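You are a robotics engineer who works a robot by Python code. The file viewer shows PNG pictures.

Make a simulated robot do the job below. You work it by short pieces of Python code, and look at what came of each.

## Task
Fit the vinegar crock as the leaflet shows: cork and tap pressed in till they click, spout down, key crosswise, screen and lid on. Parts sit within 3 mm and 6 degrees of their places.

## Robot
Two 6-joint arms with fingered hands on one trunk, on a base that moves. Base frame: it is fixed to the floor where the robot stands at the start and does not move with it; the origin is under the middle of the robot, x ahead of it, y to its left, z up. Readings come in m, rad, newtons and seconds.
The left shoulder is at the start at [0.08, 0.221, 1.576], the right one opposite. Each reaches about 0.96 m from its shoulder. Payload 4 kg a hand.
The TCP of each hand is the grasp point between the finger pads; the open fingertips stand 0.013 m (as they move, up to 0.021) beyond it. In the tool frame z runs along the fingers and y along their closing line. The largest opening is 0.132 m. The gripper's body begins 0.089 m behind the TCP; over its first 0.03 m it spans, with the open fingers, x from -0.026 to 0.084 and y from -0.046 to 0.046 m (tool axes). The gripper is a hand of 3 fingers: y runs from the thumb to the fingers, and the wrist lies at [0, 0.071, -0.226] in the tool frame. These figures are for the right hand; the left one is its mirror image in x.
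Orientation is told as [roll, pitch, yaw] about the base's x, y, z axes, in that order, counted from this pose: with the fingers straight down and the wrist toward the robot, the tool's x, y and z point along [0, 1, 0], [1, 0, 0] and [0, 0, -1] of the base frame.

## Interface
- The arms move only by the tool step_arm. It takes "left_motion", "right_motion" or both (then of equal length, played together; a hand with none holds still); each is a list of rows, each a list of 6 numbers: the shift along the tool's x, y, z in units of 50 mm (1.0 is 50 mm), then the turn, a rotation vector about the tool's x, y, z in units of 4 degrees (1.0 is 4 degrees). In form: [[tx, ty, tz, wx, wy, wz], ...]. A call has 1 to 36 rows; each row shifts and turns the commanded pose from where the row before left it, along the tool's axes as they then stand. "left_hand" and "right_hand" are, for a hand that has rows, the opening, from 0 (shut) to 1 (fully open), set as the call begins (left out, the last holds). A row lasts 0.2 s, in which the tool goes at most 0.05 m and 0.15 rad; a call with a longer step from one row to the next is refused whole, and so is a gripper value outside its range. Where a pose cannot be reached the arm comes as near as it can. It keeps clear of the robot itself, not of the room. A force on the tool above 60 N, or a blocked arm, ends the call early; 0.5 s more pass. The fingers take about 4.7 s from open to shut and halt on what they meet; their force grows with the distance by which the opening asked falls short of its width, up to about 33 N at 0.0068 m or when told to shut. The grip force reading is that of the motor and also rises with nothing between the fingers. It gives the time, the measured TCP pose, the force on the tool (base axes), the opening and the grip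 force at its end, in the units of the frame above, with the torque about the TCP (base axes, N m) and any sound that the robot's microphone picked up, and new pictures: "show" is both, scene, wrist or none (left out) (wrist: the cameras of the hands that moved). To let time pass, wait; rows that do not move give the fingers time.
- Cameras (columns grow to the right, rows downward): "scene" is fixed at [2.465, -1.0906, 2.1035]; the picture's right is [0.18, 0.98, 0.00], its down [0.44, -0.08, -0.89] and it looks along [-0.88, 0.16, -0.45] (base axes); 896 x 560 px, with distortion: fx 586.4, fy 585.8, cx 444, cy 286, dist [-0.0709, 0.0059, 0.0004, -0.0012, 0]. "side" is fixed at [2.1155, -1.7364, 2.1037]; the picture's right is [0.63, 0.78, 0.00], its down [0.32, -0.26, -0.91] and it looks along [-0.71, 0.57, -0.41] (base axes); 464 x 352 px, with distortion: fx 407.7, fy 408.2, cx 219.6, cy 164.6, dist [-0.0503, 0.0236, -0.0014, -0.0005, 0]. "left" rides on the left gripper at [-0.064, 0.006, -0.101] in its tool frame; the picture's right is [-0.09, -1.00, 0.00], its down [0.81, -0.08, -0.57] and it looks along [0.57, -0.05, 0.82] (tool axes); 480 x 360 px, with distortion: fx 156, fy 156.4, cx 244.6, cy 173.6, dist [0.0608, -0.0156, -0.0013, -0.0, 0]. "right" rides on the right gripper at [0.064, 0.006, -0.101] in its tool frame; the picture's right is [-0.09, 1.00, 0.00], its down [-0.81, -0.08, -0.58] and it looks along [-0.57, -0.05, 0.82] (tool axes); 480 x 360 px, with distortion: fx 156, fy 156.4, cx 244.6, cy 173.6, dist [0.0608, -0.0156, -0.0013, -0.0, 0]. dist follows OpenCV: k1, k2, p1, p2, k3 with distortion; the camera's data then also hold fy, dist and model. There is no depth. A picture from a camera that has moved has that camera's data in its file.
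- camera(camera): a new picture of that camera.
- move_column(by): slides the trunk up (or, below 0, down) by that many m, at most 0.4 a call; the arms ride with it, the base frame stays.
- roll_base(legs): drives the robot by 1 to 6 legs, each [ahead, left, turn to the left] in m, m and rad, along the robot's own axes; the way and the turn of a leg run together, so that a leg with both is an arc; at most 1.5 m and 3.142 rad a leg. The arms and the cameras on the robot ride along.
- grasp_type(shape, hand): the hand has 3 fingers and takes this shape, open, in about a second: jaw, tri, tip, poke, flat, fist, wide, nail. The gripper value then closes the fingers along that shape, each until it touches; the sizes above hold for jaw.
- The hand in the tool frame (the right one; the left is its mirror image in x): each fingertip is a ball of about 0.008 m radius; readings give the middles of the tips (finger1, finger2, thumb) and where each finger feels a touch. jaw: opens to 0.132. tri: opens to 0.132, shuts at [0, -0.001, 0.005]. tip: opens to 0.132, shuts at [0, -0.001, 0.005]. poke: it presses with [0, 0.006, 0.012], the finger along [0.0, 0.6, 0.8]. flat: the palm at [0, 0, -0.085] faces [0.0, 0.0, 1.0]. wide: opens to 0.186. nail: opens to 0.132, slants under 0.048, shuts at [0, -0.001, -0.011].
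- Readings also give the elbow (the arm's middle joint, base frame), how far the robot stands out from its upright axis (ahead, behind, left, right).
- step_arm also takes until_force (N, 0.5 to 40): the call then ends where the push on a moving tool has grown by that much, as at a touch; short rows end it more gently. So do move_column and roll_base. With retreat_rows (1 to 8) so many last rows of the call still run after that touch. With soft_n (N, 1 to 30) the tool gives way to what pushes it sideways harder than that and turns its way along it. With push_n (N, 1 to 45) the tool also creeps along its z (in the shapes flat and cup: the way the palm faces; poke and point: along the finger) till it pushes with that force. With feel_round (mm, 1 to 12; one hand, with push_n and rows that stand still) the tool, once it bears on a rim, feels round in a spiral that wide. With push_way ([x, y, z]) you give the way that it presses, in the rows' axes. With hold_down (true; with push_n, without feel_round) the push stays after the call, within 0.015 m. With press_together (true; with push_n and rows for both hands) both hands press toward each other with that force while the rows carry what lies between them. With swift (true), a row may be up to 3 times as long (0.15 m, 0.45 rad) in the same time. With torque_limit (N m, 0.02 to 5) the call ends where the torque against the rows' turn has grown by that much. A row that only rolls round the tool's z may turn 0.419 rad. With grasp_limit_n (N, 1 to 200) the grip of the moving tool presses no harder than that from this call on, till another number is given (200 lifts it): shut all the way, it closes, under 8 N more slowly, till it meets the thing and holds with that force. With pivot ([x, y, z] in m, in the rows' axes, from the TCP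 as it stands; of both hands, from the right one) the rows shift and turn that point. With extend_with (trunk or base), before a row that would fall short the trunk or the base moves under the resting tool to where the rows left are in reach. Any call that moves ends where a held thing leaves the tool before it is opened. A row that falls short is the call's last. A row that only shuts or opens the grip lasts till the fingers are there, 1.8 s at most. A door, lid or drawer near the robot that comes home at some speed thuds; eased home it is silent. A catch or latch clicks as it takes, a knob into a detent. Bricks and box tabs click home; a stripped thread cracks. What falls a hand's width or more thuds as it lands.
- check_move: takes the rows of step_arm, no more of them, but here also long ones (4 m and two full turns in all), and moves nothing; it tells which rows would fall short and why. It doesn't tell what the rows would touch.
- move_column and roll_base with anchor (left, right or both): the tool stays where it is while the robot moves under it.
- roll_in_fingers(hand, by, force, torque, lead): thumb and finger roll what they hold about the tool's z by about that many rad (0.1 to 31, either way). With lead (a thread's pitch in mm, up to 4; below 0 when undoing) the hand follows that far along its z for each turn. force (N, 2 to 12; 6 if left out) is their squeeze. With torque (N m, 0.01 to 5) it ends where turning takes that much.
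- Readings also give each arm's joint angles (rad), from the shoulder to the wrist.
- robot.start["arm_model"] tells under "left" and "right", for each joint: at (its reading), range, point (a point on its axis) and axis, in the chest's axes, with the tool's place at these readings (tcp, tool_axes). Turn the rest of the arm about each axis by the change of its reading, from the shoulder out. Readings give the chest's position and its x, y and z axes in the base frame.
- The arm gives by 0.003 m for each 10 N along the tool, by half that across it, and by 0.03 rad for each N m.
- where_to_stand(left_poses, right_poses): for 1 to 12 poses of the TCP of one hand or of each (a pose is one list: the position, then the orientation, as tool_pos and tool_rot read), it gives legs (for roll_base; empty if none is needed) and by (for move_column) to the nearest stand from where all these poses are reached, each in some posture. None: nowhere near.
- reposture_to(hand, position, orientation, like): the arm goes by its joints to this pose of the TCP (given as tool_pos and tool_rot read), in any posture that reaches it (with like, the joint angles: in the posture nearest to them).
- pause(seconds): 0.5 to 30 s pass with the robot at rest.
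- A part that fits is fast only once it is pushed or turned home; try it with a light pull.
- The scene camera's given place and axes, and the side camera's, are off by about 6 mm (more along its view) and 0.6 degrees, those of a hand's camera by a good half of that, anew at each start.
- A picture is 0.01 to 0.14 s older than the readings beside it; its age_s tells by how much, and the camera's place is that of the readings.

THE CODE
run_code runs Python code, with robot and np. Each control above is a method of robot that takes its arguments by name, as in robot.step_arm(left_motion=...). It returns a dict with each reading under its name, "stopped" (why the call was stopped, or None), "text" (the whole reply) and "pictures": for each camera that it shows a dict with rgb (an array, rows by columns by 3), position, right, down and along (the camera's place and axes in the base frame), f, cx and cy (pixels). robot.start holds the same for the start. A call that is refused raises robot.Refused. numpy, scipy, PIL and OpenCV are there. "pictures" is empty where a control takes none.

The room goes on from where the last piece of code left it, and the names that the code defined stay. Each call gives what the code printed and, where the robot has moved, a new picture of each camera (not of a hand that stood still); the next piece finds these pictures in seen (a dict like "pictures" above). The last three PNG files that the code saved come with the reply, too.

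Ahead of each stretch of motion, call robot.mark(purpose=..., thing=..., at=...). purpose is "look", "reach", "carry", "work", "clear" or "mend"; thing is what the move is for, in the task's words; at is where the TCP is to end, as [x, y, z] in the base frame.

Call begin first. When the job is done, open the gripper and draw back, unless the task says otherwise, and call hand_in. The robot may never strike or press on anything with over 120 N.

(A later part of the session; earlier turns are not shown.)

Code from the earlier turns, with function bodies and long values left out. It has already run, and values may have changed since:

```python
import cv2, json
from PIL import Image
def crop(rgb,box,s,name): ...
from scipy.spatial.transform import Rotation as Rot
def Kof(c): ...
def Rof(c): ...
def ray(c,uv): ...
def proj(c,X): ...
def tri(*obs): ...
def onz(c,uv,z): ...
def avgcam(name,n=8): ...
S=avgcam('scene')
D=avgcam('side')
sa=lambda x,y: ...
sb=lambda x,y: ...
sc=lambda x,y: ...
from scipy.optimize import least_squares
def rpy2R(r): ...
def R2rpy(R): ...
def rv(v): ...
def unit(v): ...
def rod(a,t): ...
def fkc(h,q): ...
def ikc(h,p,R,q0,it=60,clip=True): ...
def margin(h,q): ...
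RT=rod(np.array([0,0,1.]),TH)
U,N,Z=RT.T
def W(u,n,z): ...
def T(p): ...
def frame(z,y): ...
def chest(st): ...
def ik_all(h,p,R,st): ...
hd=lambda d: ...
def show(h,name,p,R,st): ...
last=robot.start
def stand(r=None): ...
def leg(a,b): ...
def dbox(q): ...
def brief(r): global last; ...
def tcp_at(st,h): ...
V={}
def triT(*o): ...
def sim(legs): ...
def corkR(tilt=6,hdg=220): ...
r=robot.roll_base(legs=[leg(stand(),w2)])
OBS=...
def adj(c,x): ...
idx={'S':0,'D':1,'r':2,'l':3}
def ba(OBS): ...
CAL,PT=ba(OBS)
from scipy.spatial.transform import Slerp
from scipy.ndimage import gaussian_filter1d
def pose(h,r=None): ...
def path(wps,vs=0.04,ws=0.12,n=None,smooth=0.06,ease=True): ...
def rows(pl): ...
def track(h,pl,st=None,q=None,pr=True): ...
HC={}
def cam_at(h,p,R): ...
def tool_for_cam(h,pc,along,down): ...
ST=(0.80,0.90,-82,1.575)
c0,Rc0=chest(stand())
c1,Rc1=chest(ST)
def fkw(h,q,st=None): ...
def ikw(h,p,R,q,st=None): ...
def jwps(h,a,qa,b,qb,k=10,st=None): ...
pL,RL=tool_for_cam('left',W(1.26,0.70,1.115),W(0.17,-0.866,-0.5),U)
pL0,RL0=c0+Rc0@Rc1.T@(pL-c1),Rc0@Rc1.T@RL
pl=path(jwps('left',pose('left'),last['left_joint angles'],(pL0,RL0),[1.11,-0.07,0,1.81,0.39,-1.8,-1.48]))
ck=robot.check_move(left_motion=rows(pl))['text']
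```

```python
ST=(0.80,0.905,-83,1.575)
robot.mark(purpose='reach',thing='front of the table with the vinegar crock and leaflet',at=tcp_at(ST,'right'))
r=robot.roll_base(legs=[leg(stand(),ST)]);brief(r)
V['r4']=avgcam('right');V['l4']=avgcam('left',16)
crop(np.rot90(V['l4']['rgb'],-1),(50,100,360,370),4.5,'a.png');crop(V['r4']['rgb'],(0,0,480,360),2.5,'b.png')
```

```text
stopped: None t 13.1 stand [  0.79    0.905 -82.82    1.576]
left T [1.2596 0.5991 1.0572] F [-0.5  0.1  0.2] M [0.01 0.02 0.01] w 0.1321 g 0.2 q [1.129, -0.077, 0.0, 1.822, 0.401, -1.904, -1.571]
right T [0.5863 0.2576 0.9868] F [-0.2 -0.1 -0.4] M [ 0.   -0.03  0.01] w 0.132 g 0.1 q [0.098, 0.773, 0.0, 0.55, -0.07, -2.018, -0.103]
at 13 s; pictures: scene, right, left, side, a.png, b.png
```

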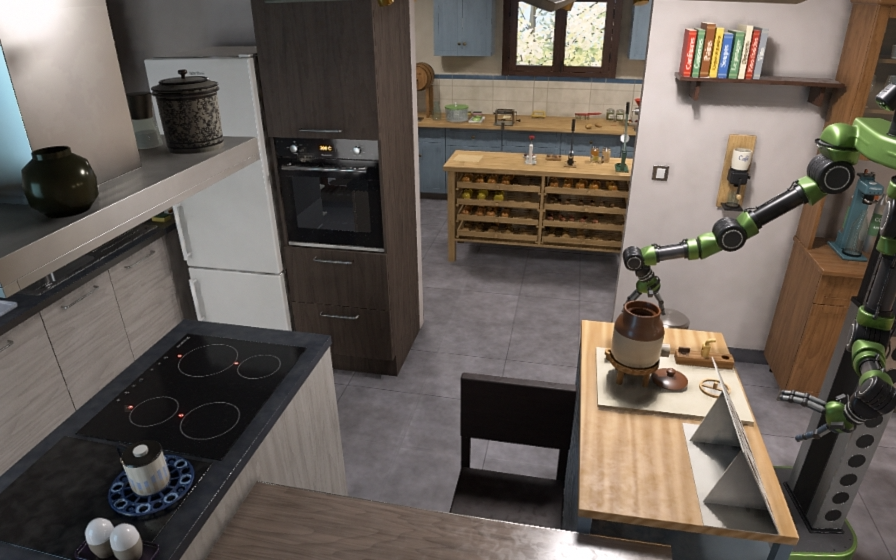

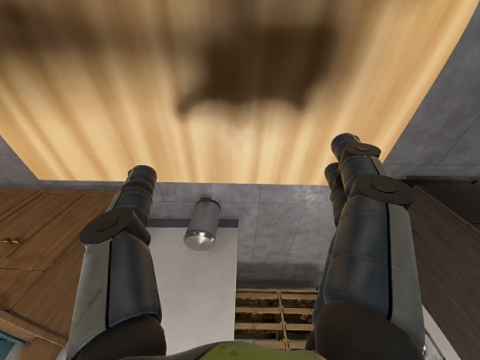

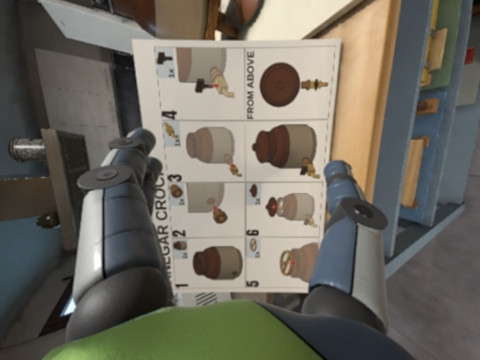

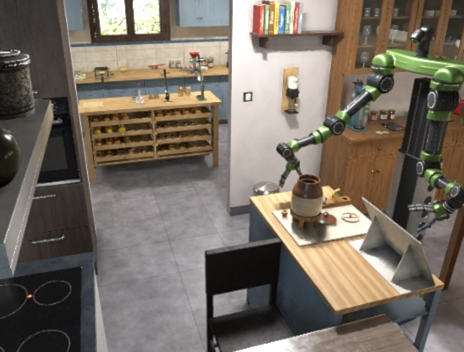

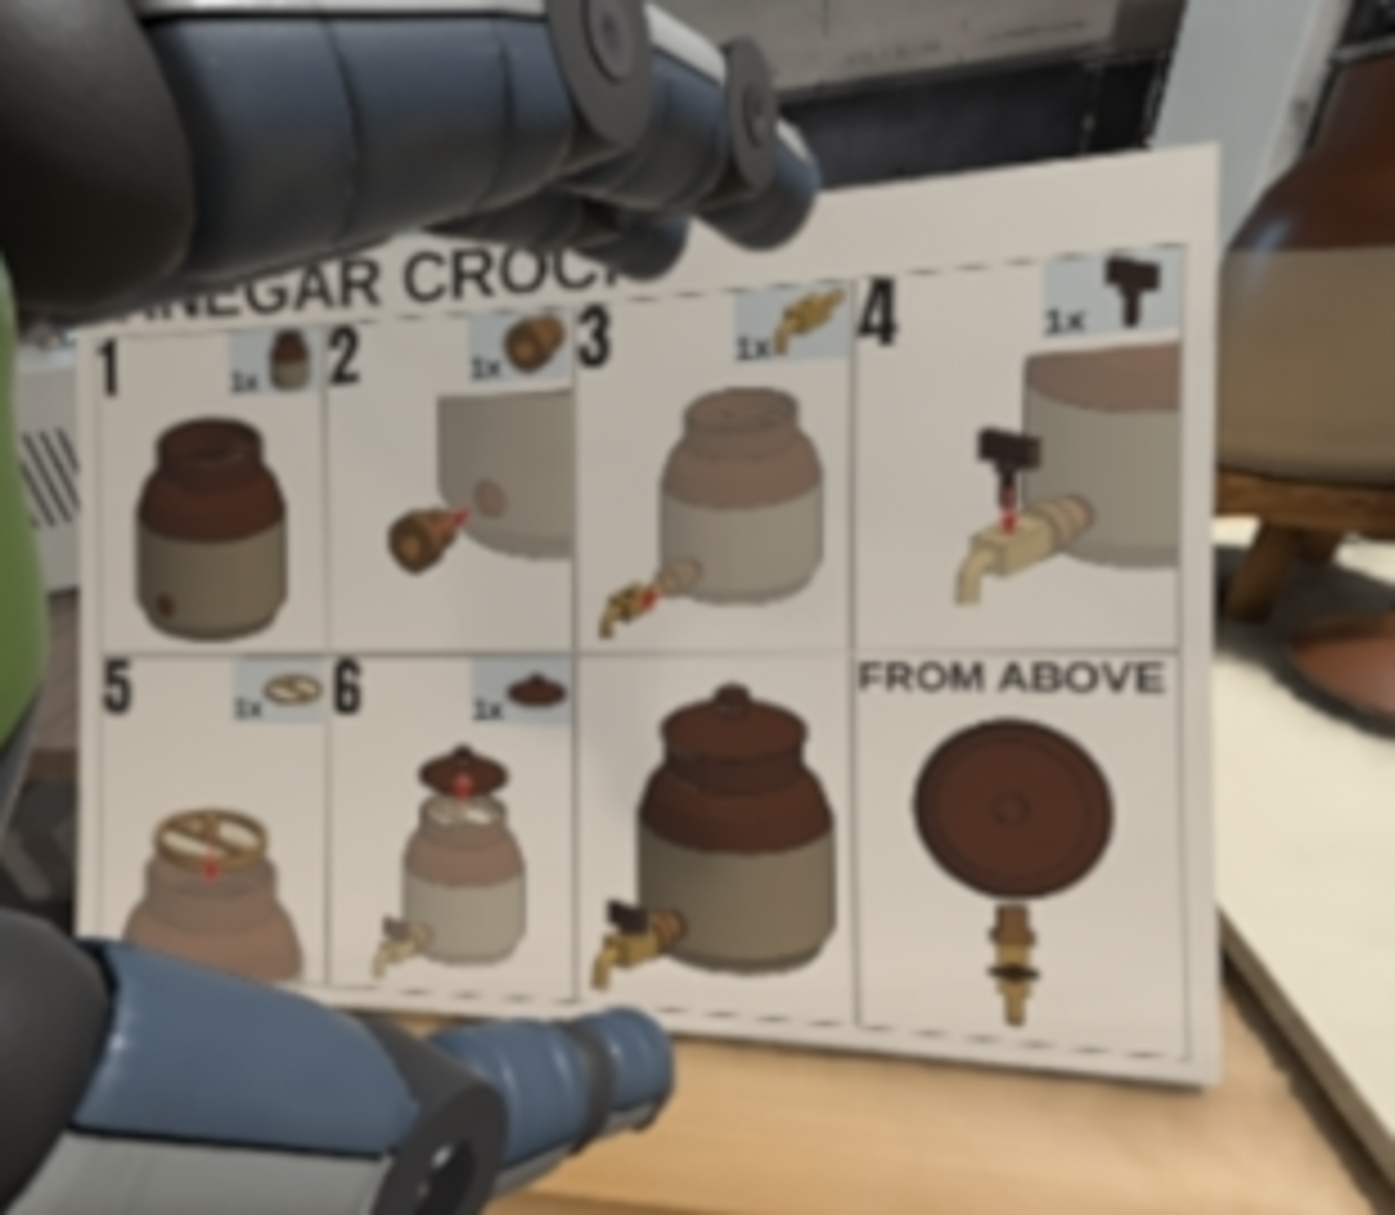

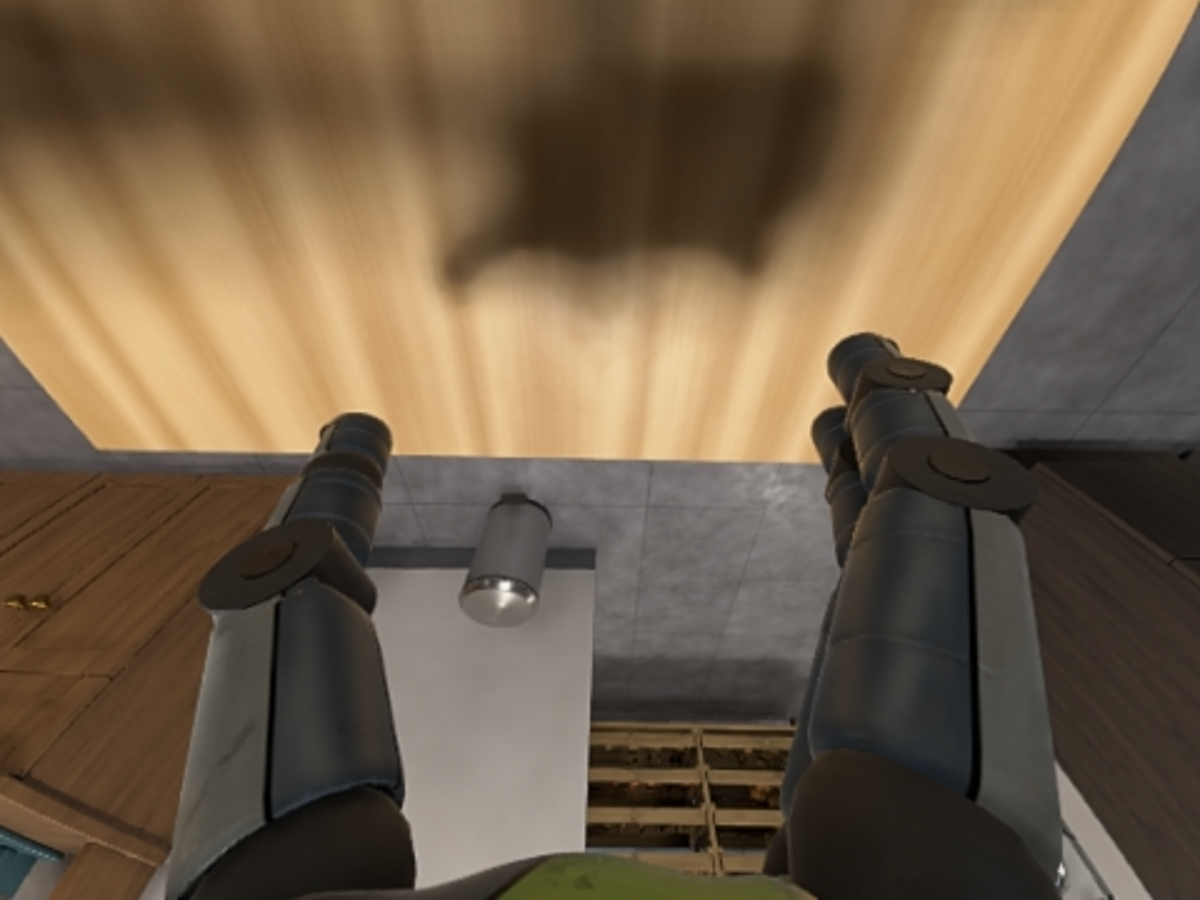

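```python
from scipy.ndimage import gaussian_filter
def deblur(im,s=0.9,it=25):
    im=np.asarray(im,float)+1;e=im.copy();g=lambda a:gaussian_filter(a,(s,s,0))
    for i in range(it): e*=g(im/g(e))
    return np.clip(e-1,0,255)
def plane_view(c,o,ex,ey,w,h,res,img=None):
    xs,ys=np.meshgrid(np.arange(int(w/res))*res,np.arange(int(h/res))*res)
    X=o+xs[...,None]*ex+ys[...,None]*ey;uv=proj(c,X.reshape(-1,3)).reshape(xs.shape+(2,)).astype('float32')
    return np.clip(cv2.remap(np.asarray(c['rgb'] if img is None else img,'float32'),uv[...,0],uv[...,1],cv2.INTER_CUBIC),0,255)
d=deblur(V['l4']['rgb'])
ey=unit(W(0,0.155,-0.266))
Image.fromarray(plane_view(V['l4'],W(1.42,.41,1.10),-U,ey,0.34,0.28,0.00025,d).astype('uint8')).save('a.png')
crop(np.rot90(deblur(V['l3']['rgb']),-1),(220,115,360,285),8,'b.png')
```

```text
at 13 s; pictures: a.png, b.png
```

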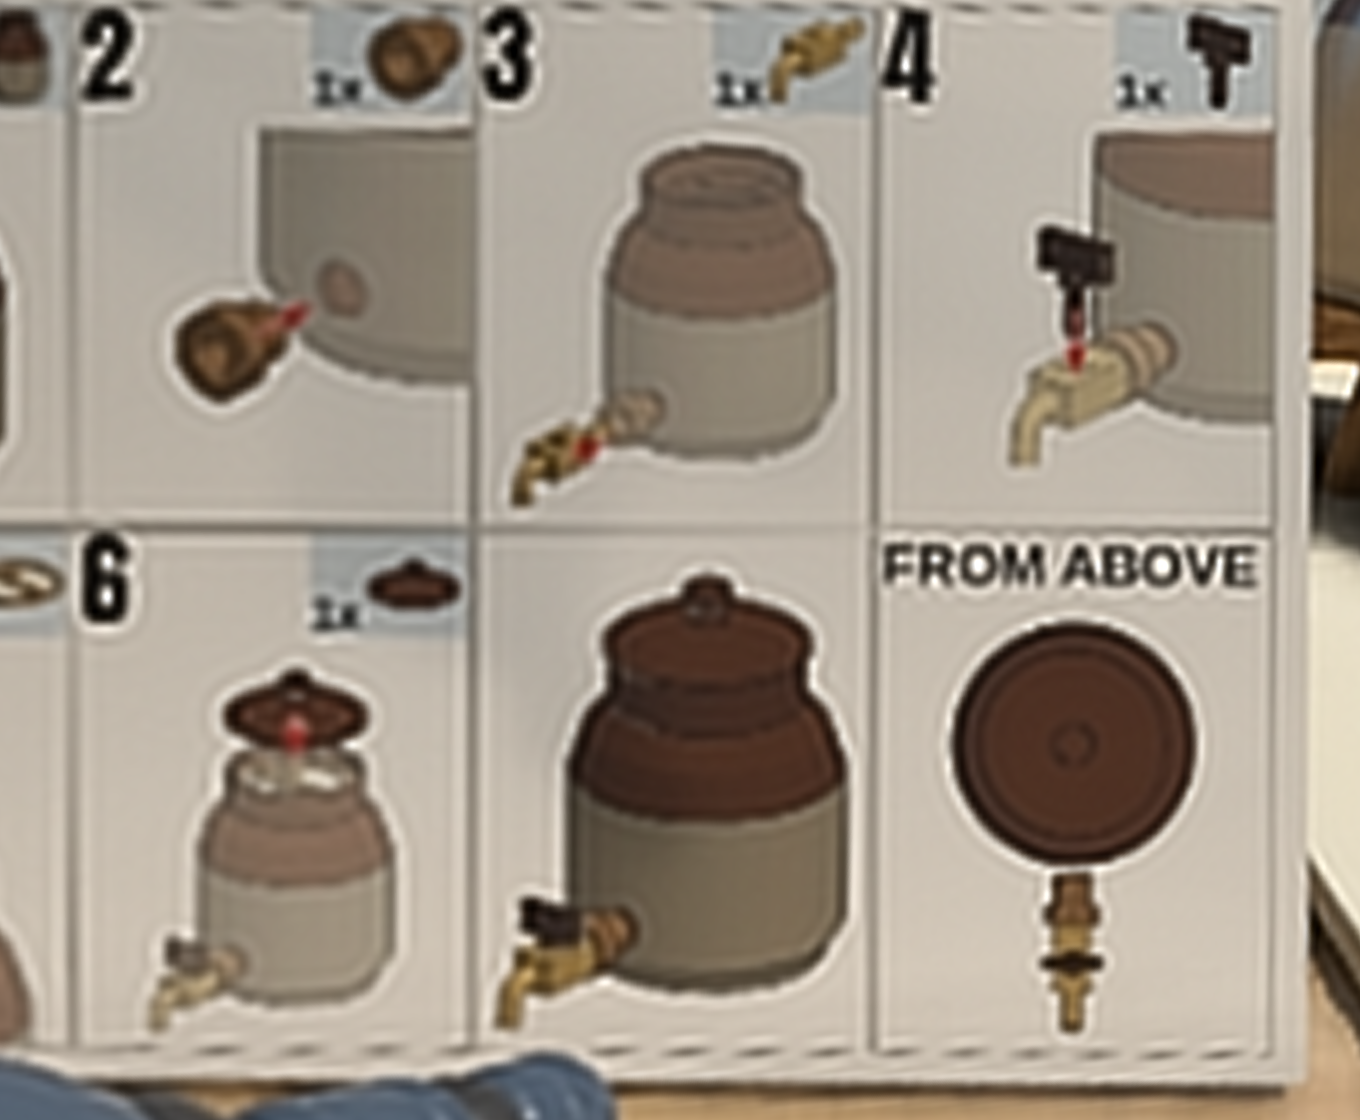

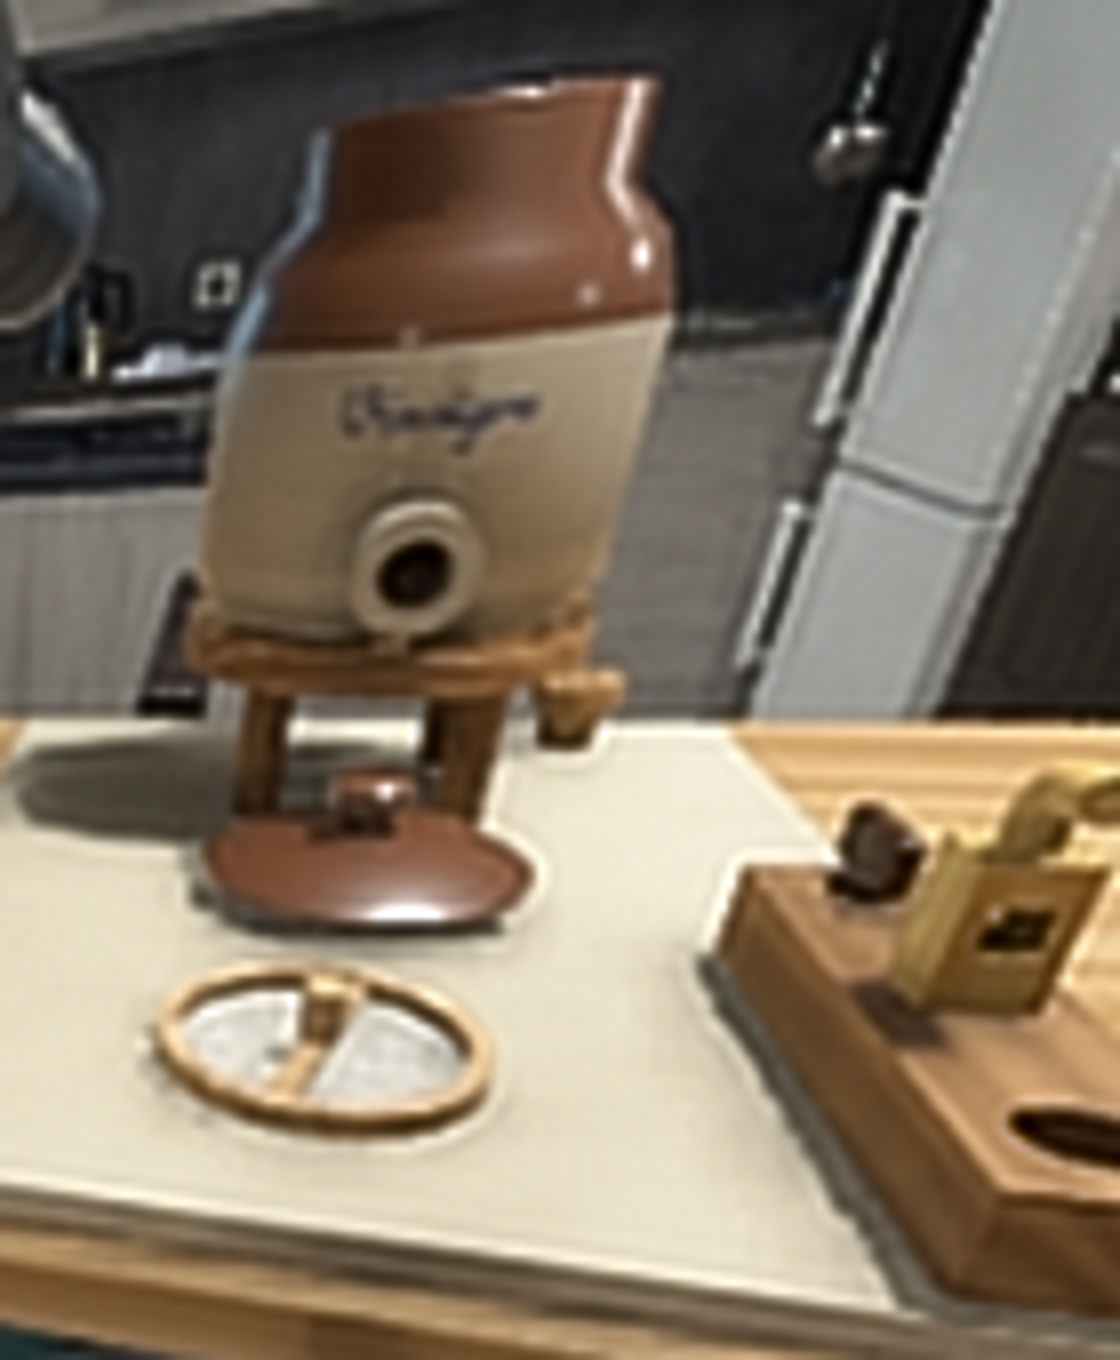

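```python
l3=lambda x,y:(115+(y+.5)/8-.5,359-(220+(x+.5)/8-.5))
OBS['boss'].append(('l3',l3(413,572)));OBS['lid'].append(('l3',l3(372,783)));OBS['screen'].append(('l3',l3(334,987)));OBS['cork'].append(('l3',l3(583,678)))
OBS['B'].append(('r4',(38.5,179.5)))
OBS['lt1'].append(('l4',(100+142/4.5-.4,359-(50+1218/4.5-.4))))
CAL,PT=ba(OBS)
for n in PT: print(n,T(PT[n]))
def C(k): return adj(V[k],CAL[idx[k[0]]])
d_=T(PT['cork']-PT['crock']);print(np.hypot(*d_[:2]),np.degrees(np.arctan2(d_[1],d_[0])))
Rc_=corkR(0,219)
a=(W(0.69,0.17,1.0),Rc_)
pl=path(jwps('right',pose('right'),last['right_joint angles'],a,[-0.1,0.96,0,0.5,0.44,-0.8,2.59]),ws=0.135);track('right',pl)
pl=path([pose('right'),(W(0.63,0.215,0.99),corkR(0,293)),a],ws=0.135);track('right',pl)
print(robot.check_move(right_motion=rows(pl))['text'])
for zc in (1.34,1.38,1.42):
    st=stand()[:3]+(zc,)
    show('right','cork',PT['cork'],Rc_,st);show('right','cork up',PT['cork']+0.08*Z,Rc_,st)
```

```text
cost 6.687933914056811
[[ 0.0001 -0.0007  0.005   0.0019 -0.0043  0.007 ]
 [-0.0017  0.0008 -0.0053  0.0054 -0.001  -0.0021]
 [ 0.0007 -0.0015  0.0003  0.0008  0.0023 -0.0002]
 [-0.0011  0.0011 -0.0006 -0.0018 -0.0009 -0.0003]]
matc1 [0.7022 0.0834 0.8756]
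A [0.4762 0.0332 0.8661]
crock [0.8873 0.2024 1.1603]
lid [0.8856 0.3329 0.925 ]
screen [0.9032 0.4847 0.9041]
cork [0.7773 0.1252 0.9116]
matc2 [1.0623 0.0843 0.8756]
hole [0.7409 0.5477 0.9131]
spout [0.7532 0.4971 0.9875]
lt1 [1.0938 0.3961 1.1264]
B [0.4758 0.5966 0.8664]
lt2 [1.5142 0.3934 1.1265]
lb2 [1.5104 0.5453 0.8644]
C [1.5177 0.5929 0.866 ]
boss [0.8839 0.3164 1.0044]
0.1343676241669813 -144.96703502157018
0 [0.586 0.258 0.987] [ 0.1   0.82  0.    0.46 -0.07 -1.97 -0.1 ] e0.0002 m0.03 elb [0.59 0.5  1.35] wr [0.59 0.19 1.21]
1 [0.585 0.252 0.986] [ 0.1   0.81  0.    0.48 -0.05 -1.96 -0.05] e0.0000 m0.05 elb [0.59 0.51 1.35] wr [0.6  0.19 1.21]
2 [0.583 0.239 0.983] [ 0.1   0.79  0.    0.51 -0.02 -1.91  0.08] e0.0000 m0.10 elb [0.59 0.51 1.34] wr [0.6  0.19 1.21]
3 [0.581 0.227 0.981] [ 0.09  0.78  0.    0.53  0.   -1.86  0.21] e0.0000 m0.15 elb [0.59 0.51 1.34] wr [0.6  0.19 1.21]
4 [0.579 0.216 0.98 ] [ 0.09  0.77  0.    0.55  0.03 -1.81  0.33] e0.0000 m0.20 elb [0.59 0.51 1.33] wr [0.6  0.19 1.21]
5 [0.577 0.207 0.98 ] [ 0.08  0.76  0.    0.57  0.05 -1.75  0.46] e0.0000 m0.25 elb [0.59 0.52 1.33] wr [0.61 0.19 1.21]
6 [0.576 0.199 0.981] [ 0.08  0.75  0.    0.59  0.08 -1.7   0.58] e0.0000 m0.31 elb [0.59 0.52 1.33] wr [0.61 0.19 1.22]
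7 [0.576 0.192 0.981] [ 0.07  0.74  0.    0.61  0.11 -1.65  0.71] e0.0000 m0.36 elb [0.59 0.52 1.33] wr [0.61 0.2  1.22]
8 [0.576 0.187 0.982] [ 0.07  0.73  0.    0.63  0.13 -1.6   0.83] e0.0000 m0.41 elb [0.6  0.52 1.32] wr [0.61 0.2  1.22]
9 [0.578 0.184 0.983] [ 0.06  0.72  0.    0.65  0.15 -1.54  0.95] e0.0000 m0.46 elb [0.6  0.53 1.32] wr [0.62 0.2  1.22]
10 [0.58  0.181 0.984] [ 0.06  0.71  0.    0.67  0.18 -1.49  1.07] e0.0000 m0.51 elb [0.6  0.53 1.32] wr [0.62 0.2  1.22]
11 [0.583 0.179 0.985] [ 0.06  0.7   0.    0.69  0.2  -1.44  1.19] e0.0000 m0.57 elb [0.6  0.53 1.32] wr [0.62 0.2  1.22]
12 [0.588 0.178 0.986] [ 0.05  0.69  0.    0.7   0.23 -1.39  1.31] e0.0000 m0.62 elb [0.6  0.53 1.31] wr [0.62 0.2  1.22]
13 [0.594 0.178 0.986] [ 0.05  0.68  0.    0.72  0.25 -1.34  1.43] e0.0000 m0.67 elb [0.6  0.54 1.31] wr [0.63 0.21 1.22]
14 [0.601 0.177 0.987] [ 0.04  0.68  0.    0.74  0.28 -1.29  1.55] e0.0000 m0.71 elb [0.6  0.54 1.31] wr [0.63 0.21 1.22]
15 [0.61  0.177 0.987] [ 0.04  0.67  0.    0.76  0.3  -1.24  1.67] e0.0000 m0.73 elb [0.6  0.54 1.31] wr [0.63 0.21 1.22]
16 [0.619 0.177 0.988] [ 0.03  0.66  0.    0.78  0.32 -1.19  1.78] e0.0000 m0.75 elb [0.6  0.54 1.3 ] wr [0.63 0.21 1.22]
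17 [0.63  0.177 0.989] [ 0.03  0.65  0.    0.8   0.35 -1.15  1.9 ] e0.0000 m0.77 elb [0.6  0.55 1.3 ] wr [0.64 0.21 1.22]
18 [0.642 0.176 0.99 ] [ 0.03  0.64  0.    0.82  0.37 -1.1   2.01] e0.0000 m0.79 elb [0.6  0.55 1.3 ] wr [0.64 0.22 1.22]
19 [0.655 0.175 0.992] [ 0.02  0.63  0.    0.84  0.4  -1.05  2.13] e0.0000 m0.81 elb [0.61 0.55 1.3 ] wr [0.64 0.22 1.22]
20 [0.669 0.173 0.995] [ 0.02  0.62  0.    0.86  0.42 -1.    2.24] e0.0000 m0.76 elb [0.61 0.56 1.29] wr [0.64 0.22 1.23]
21 [0.683 0.171 0.998] [ 0.01  0.61  0.    0.89  0.44 -0.95  2.36] e0.0000 m0.64 elb [0.61 0.56 1.29] wr [0.64 0.22 1.23]
22 [0.69 0.17 1.  ] [ 0.01  0.6   0.    0.9   0.44 -0.93  2.41] e0.0000 m0.59 elb [0.61 0.56 1.29] wr [0.65 0.22 1.23]
0 [0.586 0.258 0.987] [ 0.1   0.82  0.    0.46 -0.07 -1.97 -0.1 ] e0.0002 m0.03 elb [0.59 0.5  1.35] wr [0.59 0.19 1.21]
1 [0.588 0.256 0.987] [ 0.1   0.84  0.    0.41 -0.03 -1.95 -0.04] e0.0001 m0.05 elb [0.59 0.5  1.35] wr [0.59 0.18 1.21]
2 [0.593 0.251 0.987] [ 0.11  0.91  0.    0.27  0.05 -1.88  0.08] e0.0002 m0.12 elb [0.58 0.48 1.38] wr [0.59 0.18 1.21]
3 [0.597 0.247 0.988] [ 0.12  0.94  0.    0.21  0.13 -1.84  0.19] e0.0018 m0.17 elb [0.58 0.48 1.39] wr [0.58 0.18 1.21]
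4 [0.601 0.243 0.988] [ 0.13  0.94  0.    0.21  0.21 -1.82  0.3 ] e0.0030 m0.18 elb [0.58 0.48 1.39] wr [0.58 0.18 1.22]
5 [0.606 0.239 0.988] [ 0.13  0.94  0.    0.21  0.29 -1.79  0.42] e0.0033 m0.18 elb [0.58 0.48 1.39] wr [0.57 0.18 1.22]
6 [0.61  0.234 0.989] [ 0.14  0.94  0.    0.21  0.36 -1.75  0.53] e0.0030 m0.18 elb [0.57 0.48 1.39] wr [0.57 0.18 1.22]
7 [0.615 0.23  0.989] [ 0.14  0.94  0.    0.21  0.43 -1.71  0.64] e0.0020 m0.18 elb [0.57 0.48 1.39] wr [0.57 0.18 1.22]
8 [0.619 0.226 0.989] [ 0.15  0.94  0.    0.21  0.49 -1.66  0.74] e0.0003 m0.18 elb [0.57 0.48 1.39] wr [0.57 0.18 1.22]
9 [0.624 0.221 0.99 ] [ 0.15  1.02  0.    0.05  0.55 -1.53  0.8 ] e0.0001 m0.02 elb [0.57 0.46 1.41] wr [0.56 0.18 1.22]
10 [0.628 0.217 0.99 ] [ 0.15  1.07  0.    0.03  0.61 -1.42  0.86] e0.0601 m0.00 elb [0.57 0.46 1.43] wr [0.56 0.17 1.25]
11 [0.633 0.213 0.991] [ 0.03  1.07  0.    0.19  0.62 -1.37 -3.  ] e0.6342 m0.00 elb [0.61 0.46 1.43] wr [0.64 0.14 1.29]
12 [0.639 0.208 0.992] [ 0.09  1.02  0.    0.27  0.74 -1.39 -3.  ] e0.6117 m0.00 elb [0.59 0.46 1.41] wr [0.6  0.14 1.28]
13 [0.645 0.204 0.993] [ 0.1   0.88  0.    0.56  0.72 -1.41 -3.  ] e0.6244 m0.00 elb [0.59 0.49 1.37] wr [0.59 0.15 1.29]
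14 [0.651 0.199 0.994] [ 0.11  1.11  0.    0.06  0.8  -1.14 -3.  ] e0.5832 m0.00 elb [0.58 0.45 1.45] wr [0.59 0.15 1.28]
15 [0.657 0.195 0.995] [ 0.11  1.09  0.    0.09  0.79 -1.09 -3.  ] e0.5480 m0.00 elb [0.59 0.45 1.44] wr [0.59 0.15 1.27]
16 [0.663 0.19  0.996] [ 0.11  0.87  0.    0.55  0.71 -1.18 -3.  ] e0.5405 m0.00 elb [0.58 0.49 1.36] wr [0.59 0.16 1.28]
17 [0.669 0.186 0.997] [ 0.1   1.01  0.    0.25  0.76 -0.99 -3.  ] e0.4938 m0.00 elb [0.59 0.47 1.41] wr [0.6  0.15 1.27]
18 [0.675 0.181 0.998] [ 0.08  0.99  0.    0.27  0.72 -0.92 -3.  ] e0.4519 m0.00 elb [0.59 0.47 1.4 ] wr [0.61 0.15 1.26]
19 [0.681 0.177 0.999] [ 0.06  0.86  0.    0.51  0.61 -0.93 -3.  ] e0.3757 m0.00 elb [0.6  0.5  1.36] wr [0.62 0.17 1.25]
20 [0.687 0.172 1.   ] [ 0.03  0.74  0.    0.71  0.5  -0.92 -3.  ] e0.3072 m0.00 elb [0.61 0.52 1.33] wr [0.64 0.19 1.25]
21 [0.69 0.17 1.  ] [ 0.02  0.71  0.    0.75  0.45 -0.91 -3.  ] e0.2798 m0.00 elb [0.61 0.53 1.32] wr [0.64 0.2  1.24]
every row is in reach
right fingertips at the last pose, as now bent (base frame): [[0.672, -0.036, 0.995], [0.695, -0.029, 0.995], [0.727, -0.175, 0.996]]
right cork (np.float64(0.7903013893194303), np.float64(0.9052791856879172), np.float64(-82.81978782298056), 1.34) [([-0.12, 0.81, 0.0, 0.95, 0.31, -1.13, 2.66], np.float64(0.34)), ([-0.12, 0.81, 0.0, 0.95, -2.83, 1.13, -0.48], np.float64(0.03))]
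right cork up (np.float64(0.7903013893194303), np.float64(0.9052791856879172), np.float64(-82.81978782298056), 1.34) [([-0.12, 0.86, 0.0, 1.09, 0.29, -1.31, 2.72], np.float64(0.28)), ([-0.12, 0.86, 0.0, 1.09, -2.86, 1.31, -0.42], np.float64(0.01))]
right cork (np.float64(0.7903013893194303), np.float64(0.9052791856879172), np.float64(-82.81978782298056), 1.38) [([-0.12, 0.81, 0.0, 0.84, -2.82, 1.02, -0.52], np.float64(0.05)), ([-0.12, 0.81, 0.0, 0.84, 0.33, -1.02, 2.62], np.float64(0.38))]
right cork up (np.float64(0.7903013893194303), np.float64(0.9052791856879172), np.float64(-82.81978782298056), 1.38) [([-0.12, 0.83, 0.0, 1.03, 0.29, -1.23, 2.69], np.float64(0.31)), ([-0.12, 0.83, 0.0, 1.03, -2.85, 1.22, -0.45], np.float64(0.02))]
right cork (np.float64(0.7903013893194303), np.float64(0.9052791856879172), np.float64(-82.81978782298056), 1.42) [([-0.12, 0.83, 0.0, 0.68, -2.78, 0.9, -0.58], np.float64(0.08)), ([-0.12, 0.83, 0.0, 0.68, 0.36, -0.89, 2.57], np.float64(0.44))]
right cork up (np.float64(0.7903013893194303), np.float64(0.9052791856879172), np.float64(-82.81978782298056), 1.42) [([-0.12, 0.81, 0.0, 0.95, 0.31, -1.13, 2.66], np.float64(0.34)), ([-0.12, 0.81, 0.0, 0.95, -2.83, 1.13, -0.48], np.float64(0.03))]
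at 13 s; pictures: scene, side
```

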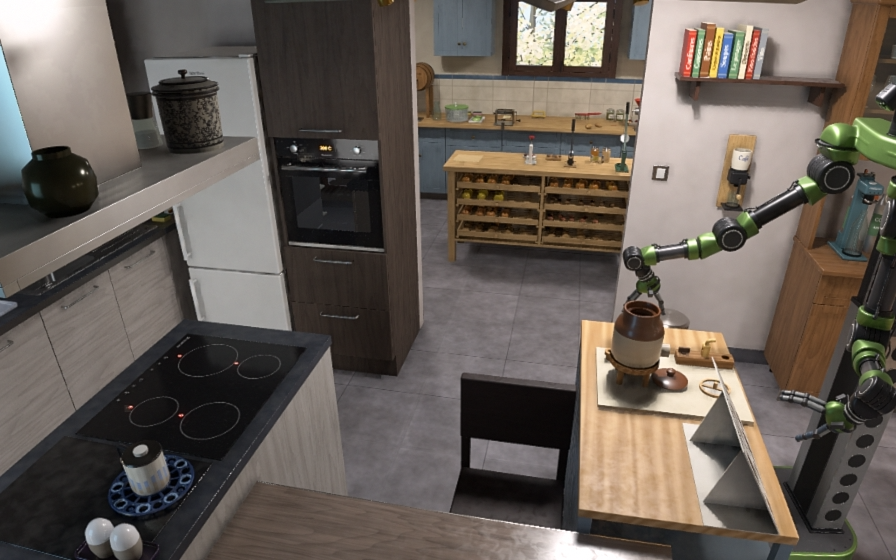

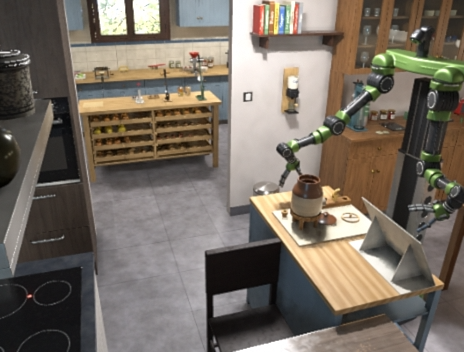

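```python
Rc_=corkR(0,215)
a=(W(0.715,0.15,1.0),Rc_)
pl=path(jwps('right',pose('right'),last['right_joint angles'],a,[-0.1,0.96,0,0.5,0.44,-0.8,2.59]),ws=0.135)
pL,RL=pose('left');pll=path([(pL,RL),(pL+W(0.02,0.085,0.0),RL)],n=len(pl)-1);track('left',pll[-1:]);track('right',pl[-1:],q=[-0.1,0.96,0,0.5,0.44,-0.8,2.59])
ck=robot.check_move(right_motion=rows(pl),left_motion=rows(pll))['text'];print(ck)
if 'fall short' not in ck:
    robot.mark(purpose='reach',thing='cork',at=a[0].tolist())
    brief(robot.step_arm(right_motion=rows(pl),left_motion=rows(pll),right_hand=0.5))
    V['r5']=avgcam('right');crop(V['r5']['rgb'],(0,0,480,360),2.5,'a.png')
    print(proj(V['r5'],PT['cork']))
```

```text
0 [1.28  0.684 1.057] [ 1.36 -0.07  0.    1.81  0.35 -1.99 -1.8 ] e0.0001 m0.02 elb [1.03 0.86 1.2 ] wr [1.37 0.83 1.22]
0 [0.715 0.15  1.   ] [-0.03  0.69  0.    0.73  0.39 -0.82  2.51] e0.0001 m0.49 elb [0.62 0.54 1.31] wr [0.67 0.21 1.23]
every row is in reach
left fingertips at the last pose, as now bent (base frame): [[1.415, 0.124, 1.119], [1.431, 0.107, 1.116], [1.463, 0.175, 0.987]]
right fingertips at the last pose, as now bent (base frame): [[0.693, -0.062, 0.995], [0.716, -0.057, 0.995], [0.737, -0.205, 0.996]]
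stopped: None t 18.3 stand [  0.791   0.905 -82.82    1.576]
left T [1.2824 0.683  1.0547] F [-0.8  0.2 -0.7] M [-0.04  0.03  0.  ] w 0.1321 g 0.0 q [1.375, -0.068, 0.0, 1.812, 0.354, -1.993, -1.813]
right T [0.7188 0.152  0.9993] F [-0.4 -0.2  0. ] M [-0.01  0.03  0.  ] w 0.0654 g 0.2 q [-0.04, 0.661, 0.0, 0.794, 0.379, -0.843, 2.527]
left joints allow a turn about the tool's z of [1.222, 0.0]
right joints allow a turn about the tool's z of [0.175, -0.524]
[[207.5782 156.1944]]
at 18 s; pictures: scene, right, left, side, a.png
```

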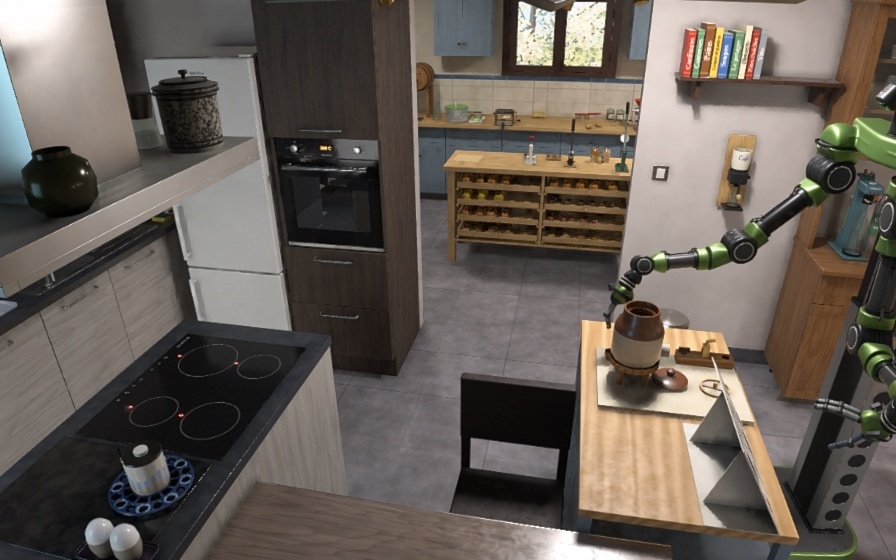

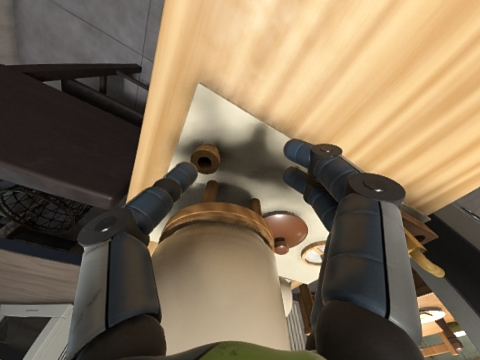

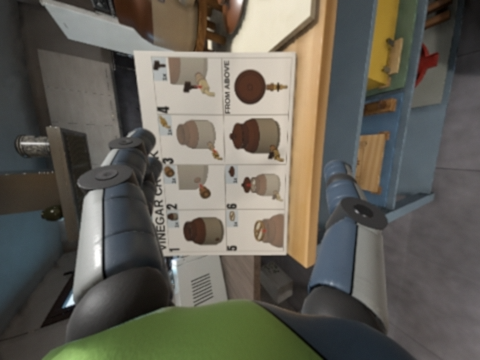

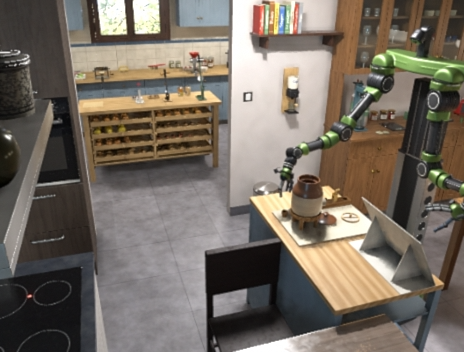

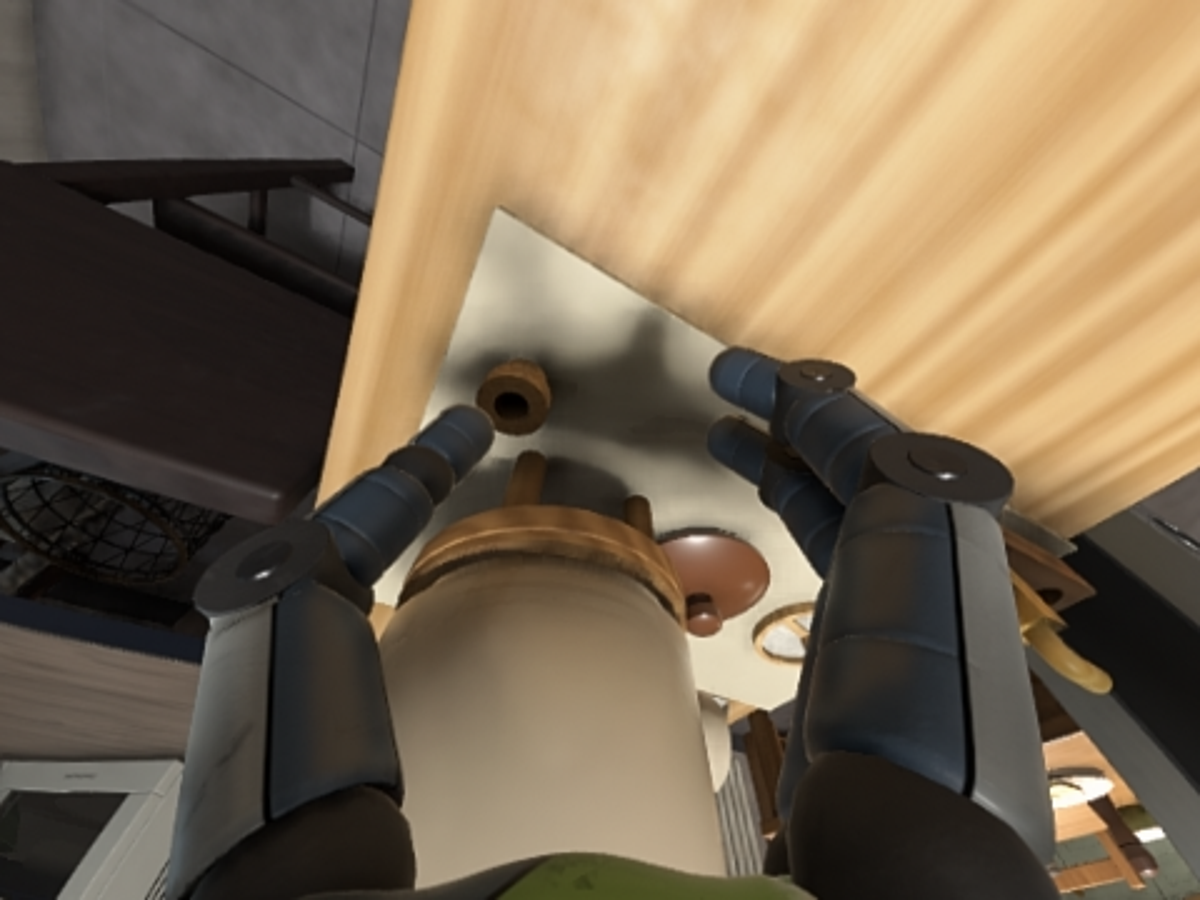

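```python
from PIL import ImageDraw
def circ(c,ax,r,n=60):
    ax=unit(ax);e1=unit(np.cross(ax,[0.3,0.5,0.81]));e2=np.cross(ax,e1);t=np.linspace(0,2*np.pi,n);return np.array(c)+r*(np.outer(np.cos(t),e1)+np.outer(np.sin(t),e2))
def ball(c,p,r): 
    d=np.array(p)-c['position'];L=np.linalg.norm(d);return circ(p,d,r*L/np.sqrt(L*L-r*r))
def over(c,box,s,name,curves=(),gamma=1.0,img=None,grid=True):
    a=np.asarray(c['rgb'] if img is None else img,float);a=255*(np.clip(a,0,255)/255)**gamma
    im=Image.fromarray(a.astype('uint8')).crop(box);im=im.resize((int(im.width*s),int(im.height*s)),Image.BICUBIC);dr=ImageDraw.Draw(im)
    cols=['red','lime','cyan','yellow','magenta','white']
    for i,X in enumerate(curves):
        uv=(proj(c,X)-box[:2]+.5)*s-.5
        for p in uv: dr.ellipse([p[0]-1.2,p[1]-1.2,p[0]+1.2,p[1]+1.2],fill=cols[i%6])
    if grid:
        for x in range(-(-box[0]//10)*10,box[2],10): X=(x-box[0]+.5)*s-.5;dr.line([X,0,X,8],fill='lime');dr.text((X-8,9),str(x),fill='lime')
        for y in range(-(-box[1]//10)*10,box[3],10): Y=(y-box[1]+.5)*s-.5;dr.line([0,Y,8,Y],fill='lime');dr.text((10,Y-5),str(y),fill='lime')
    im.save(name)
    return lambda x,y:(box[0]+(x+.5)/s-.5,box[1]+(y+.5)/s-.5)
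def tips(h='right',r=None):
    r=r or last;p,R=pose(h,r);return [p+R@np.array(t) for t in r[h+'_fingertips']]
RD={'r5':last}
c=V['r5'];print(last['right_fingertips'])
f5=over(c,(160,70,320,200),8,'a.png',[ball(c,t,0.008) for t in tips()],0.7)
g5=over(c,(250,200,450,330),6,'b.png',[],0.8)
robot.mark(purpose='reach',thing='cork',at=last['right_tool_pos'])
brief(robot.move_column(by=-0.19,anchor='right'))
```

```text
[[0.0121, 0.0416, 0.0053], [-0.0124, 0.0403, 0.0049], [0.0006, -0.0409, 0.0034]]
stopped: None t 21.6 stand [  0.791   0.905 -82.82    1.385]
left T [1.2833 0.6834 0.8647] F [-0.   0.6  0.1] M [ 0.03 -0.03  0.04] w 0.1321 g 0.0 q [1.374, -0.068, 0.0, 1.813, 0.354, -1.993, -1.812]
right T [0.7181 0.1505 0.9993] F [-0.5 -0.   0.8] M [ 0.01 -0.01  0.02] w 0.0654 g 0.0 q [-0.038, 0.691, 0.0, 1.302, 0.286, -1.354, 2.719]
at 22 s; pictures: scene, left, side, a.png, b.png
```

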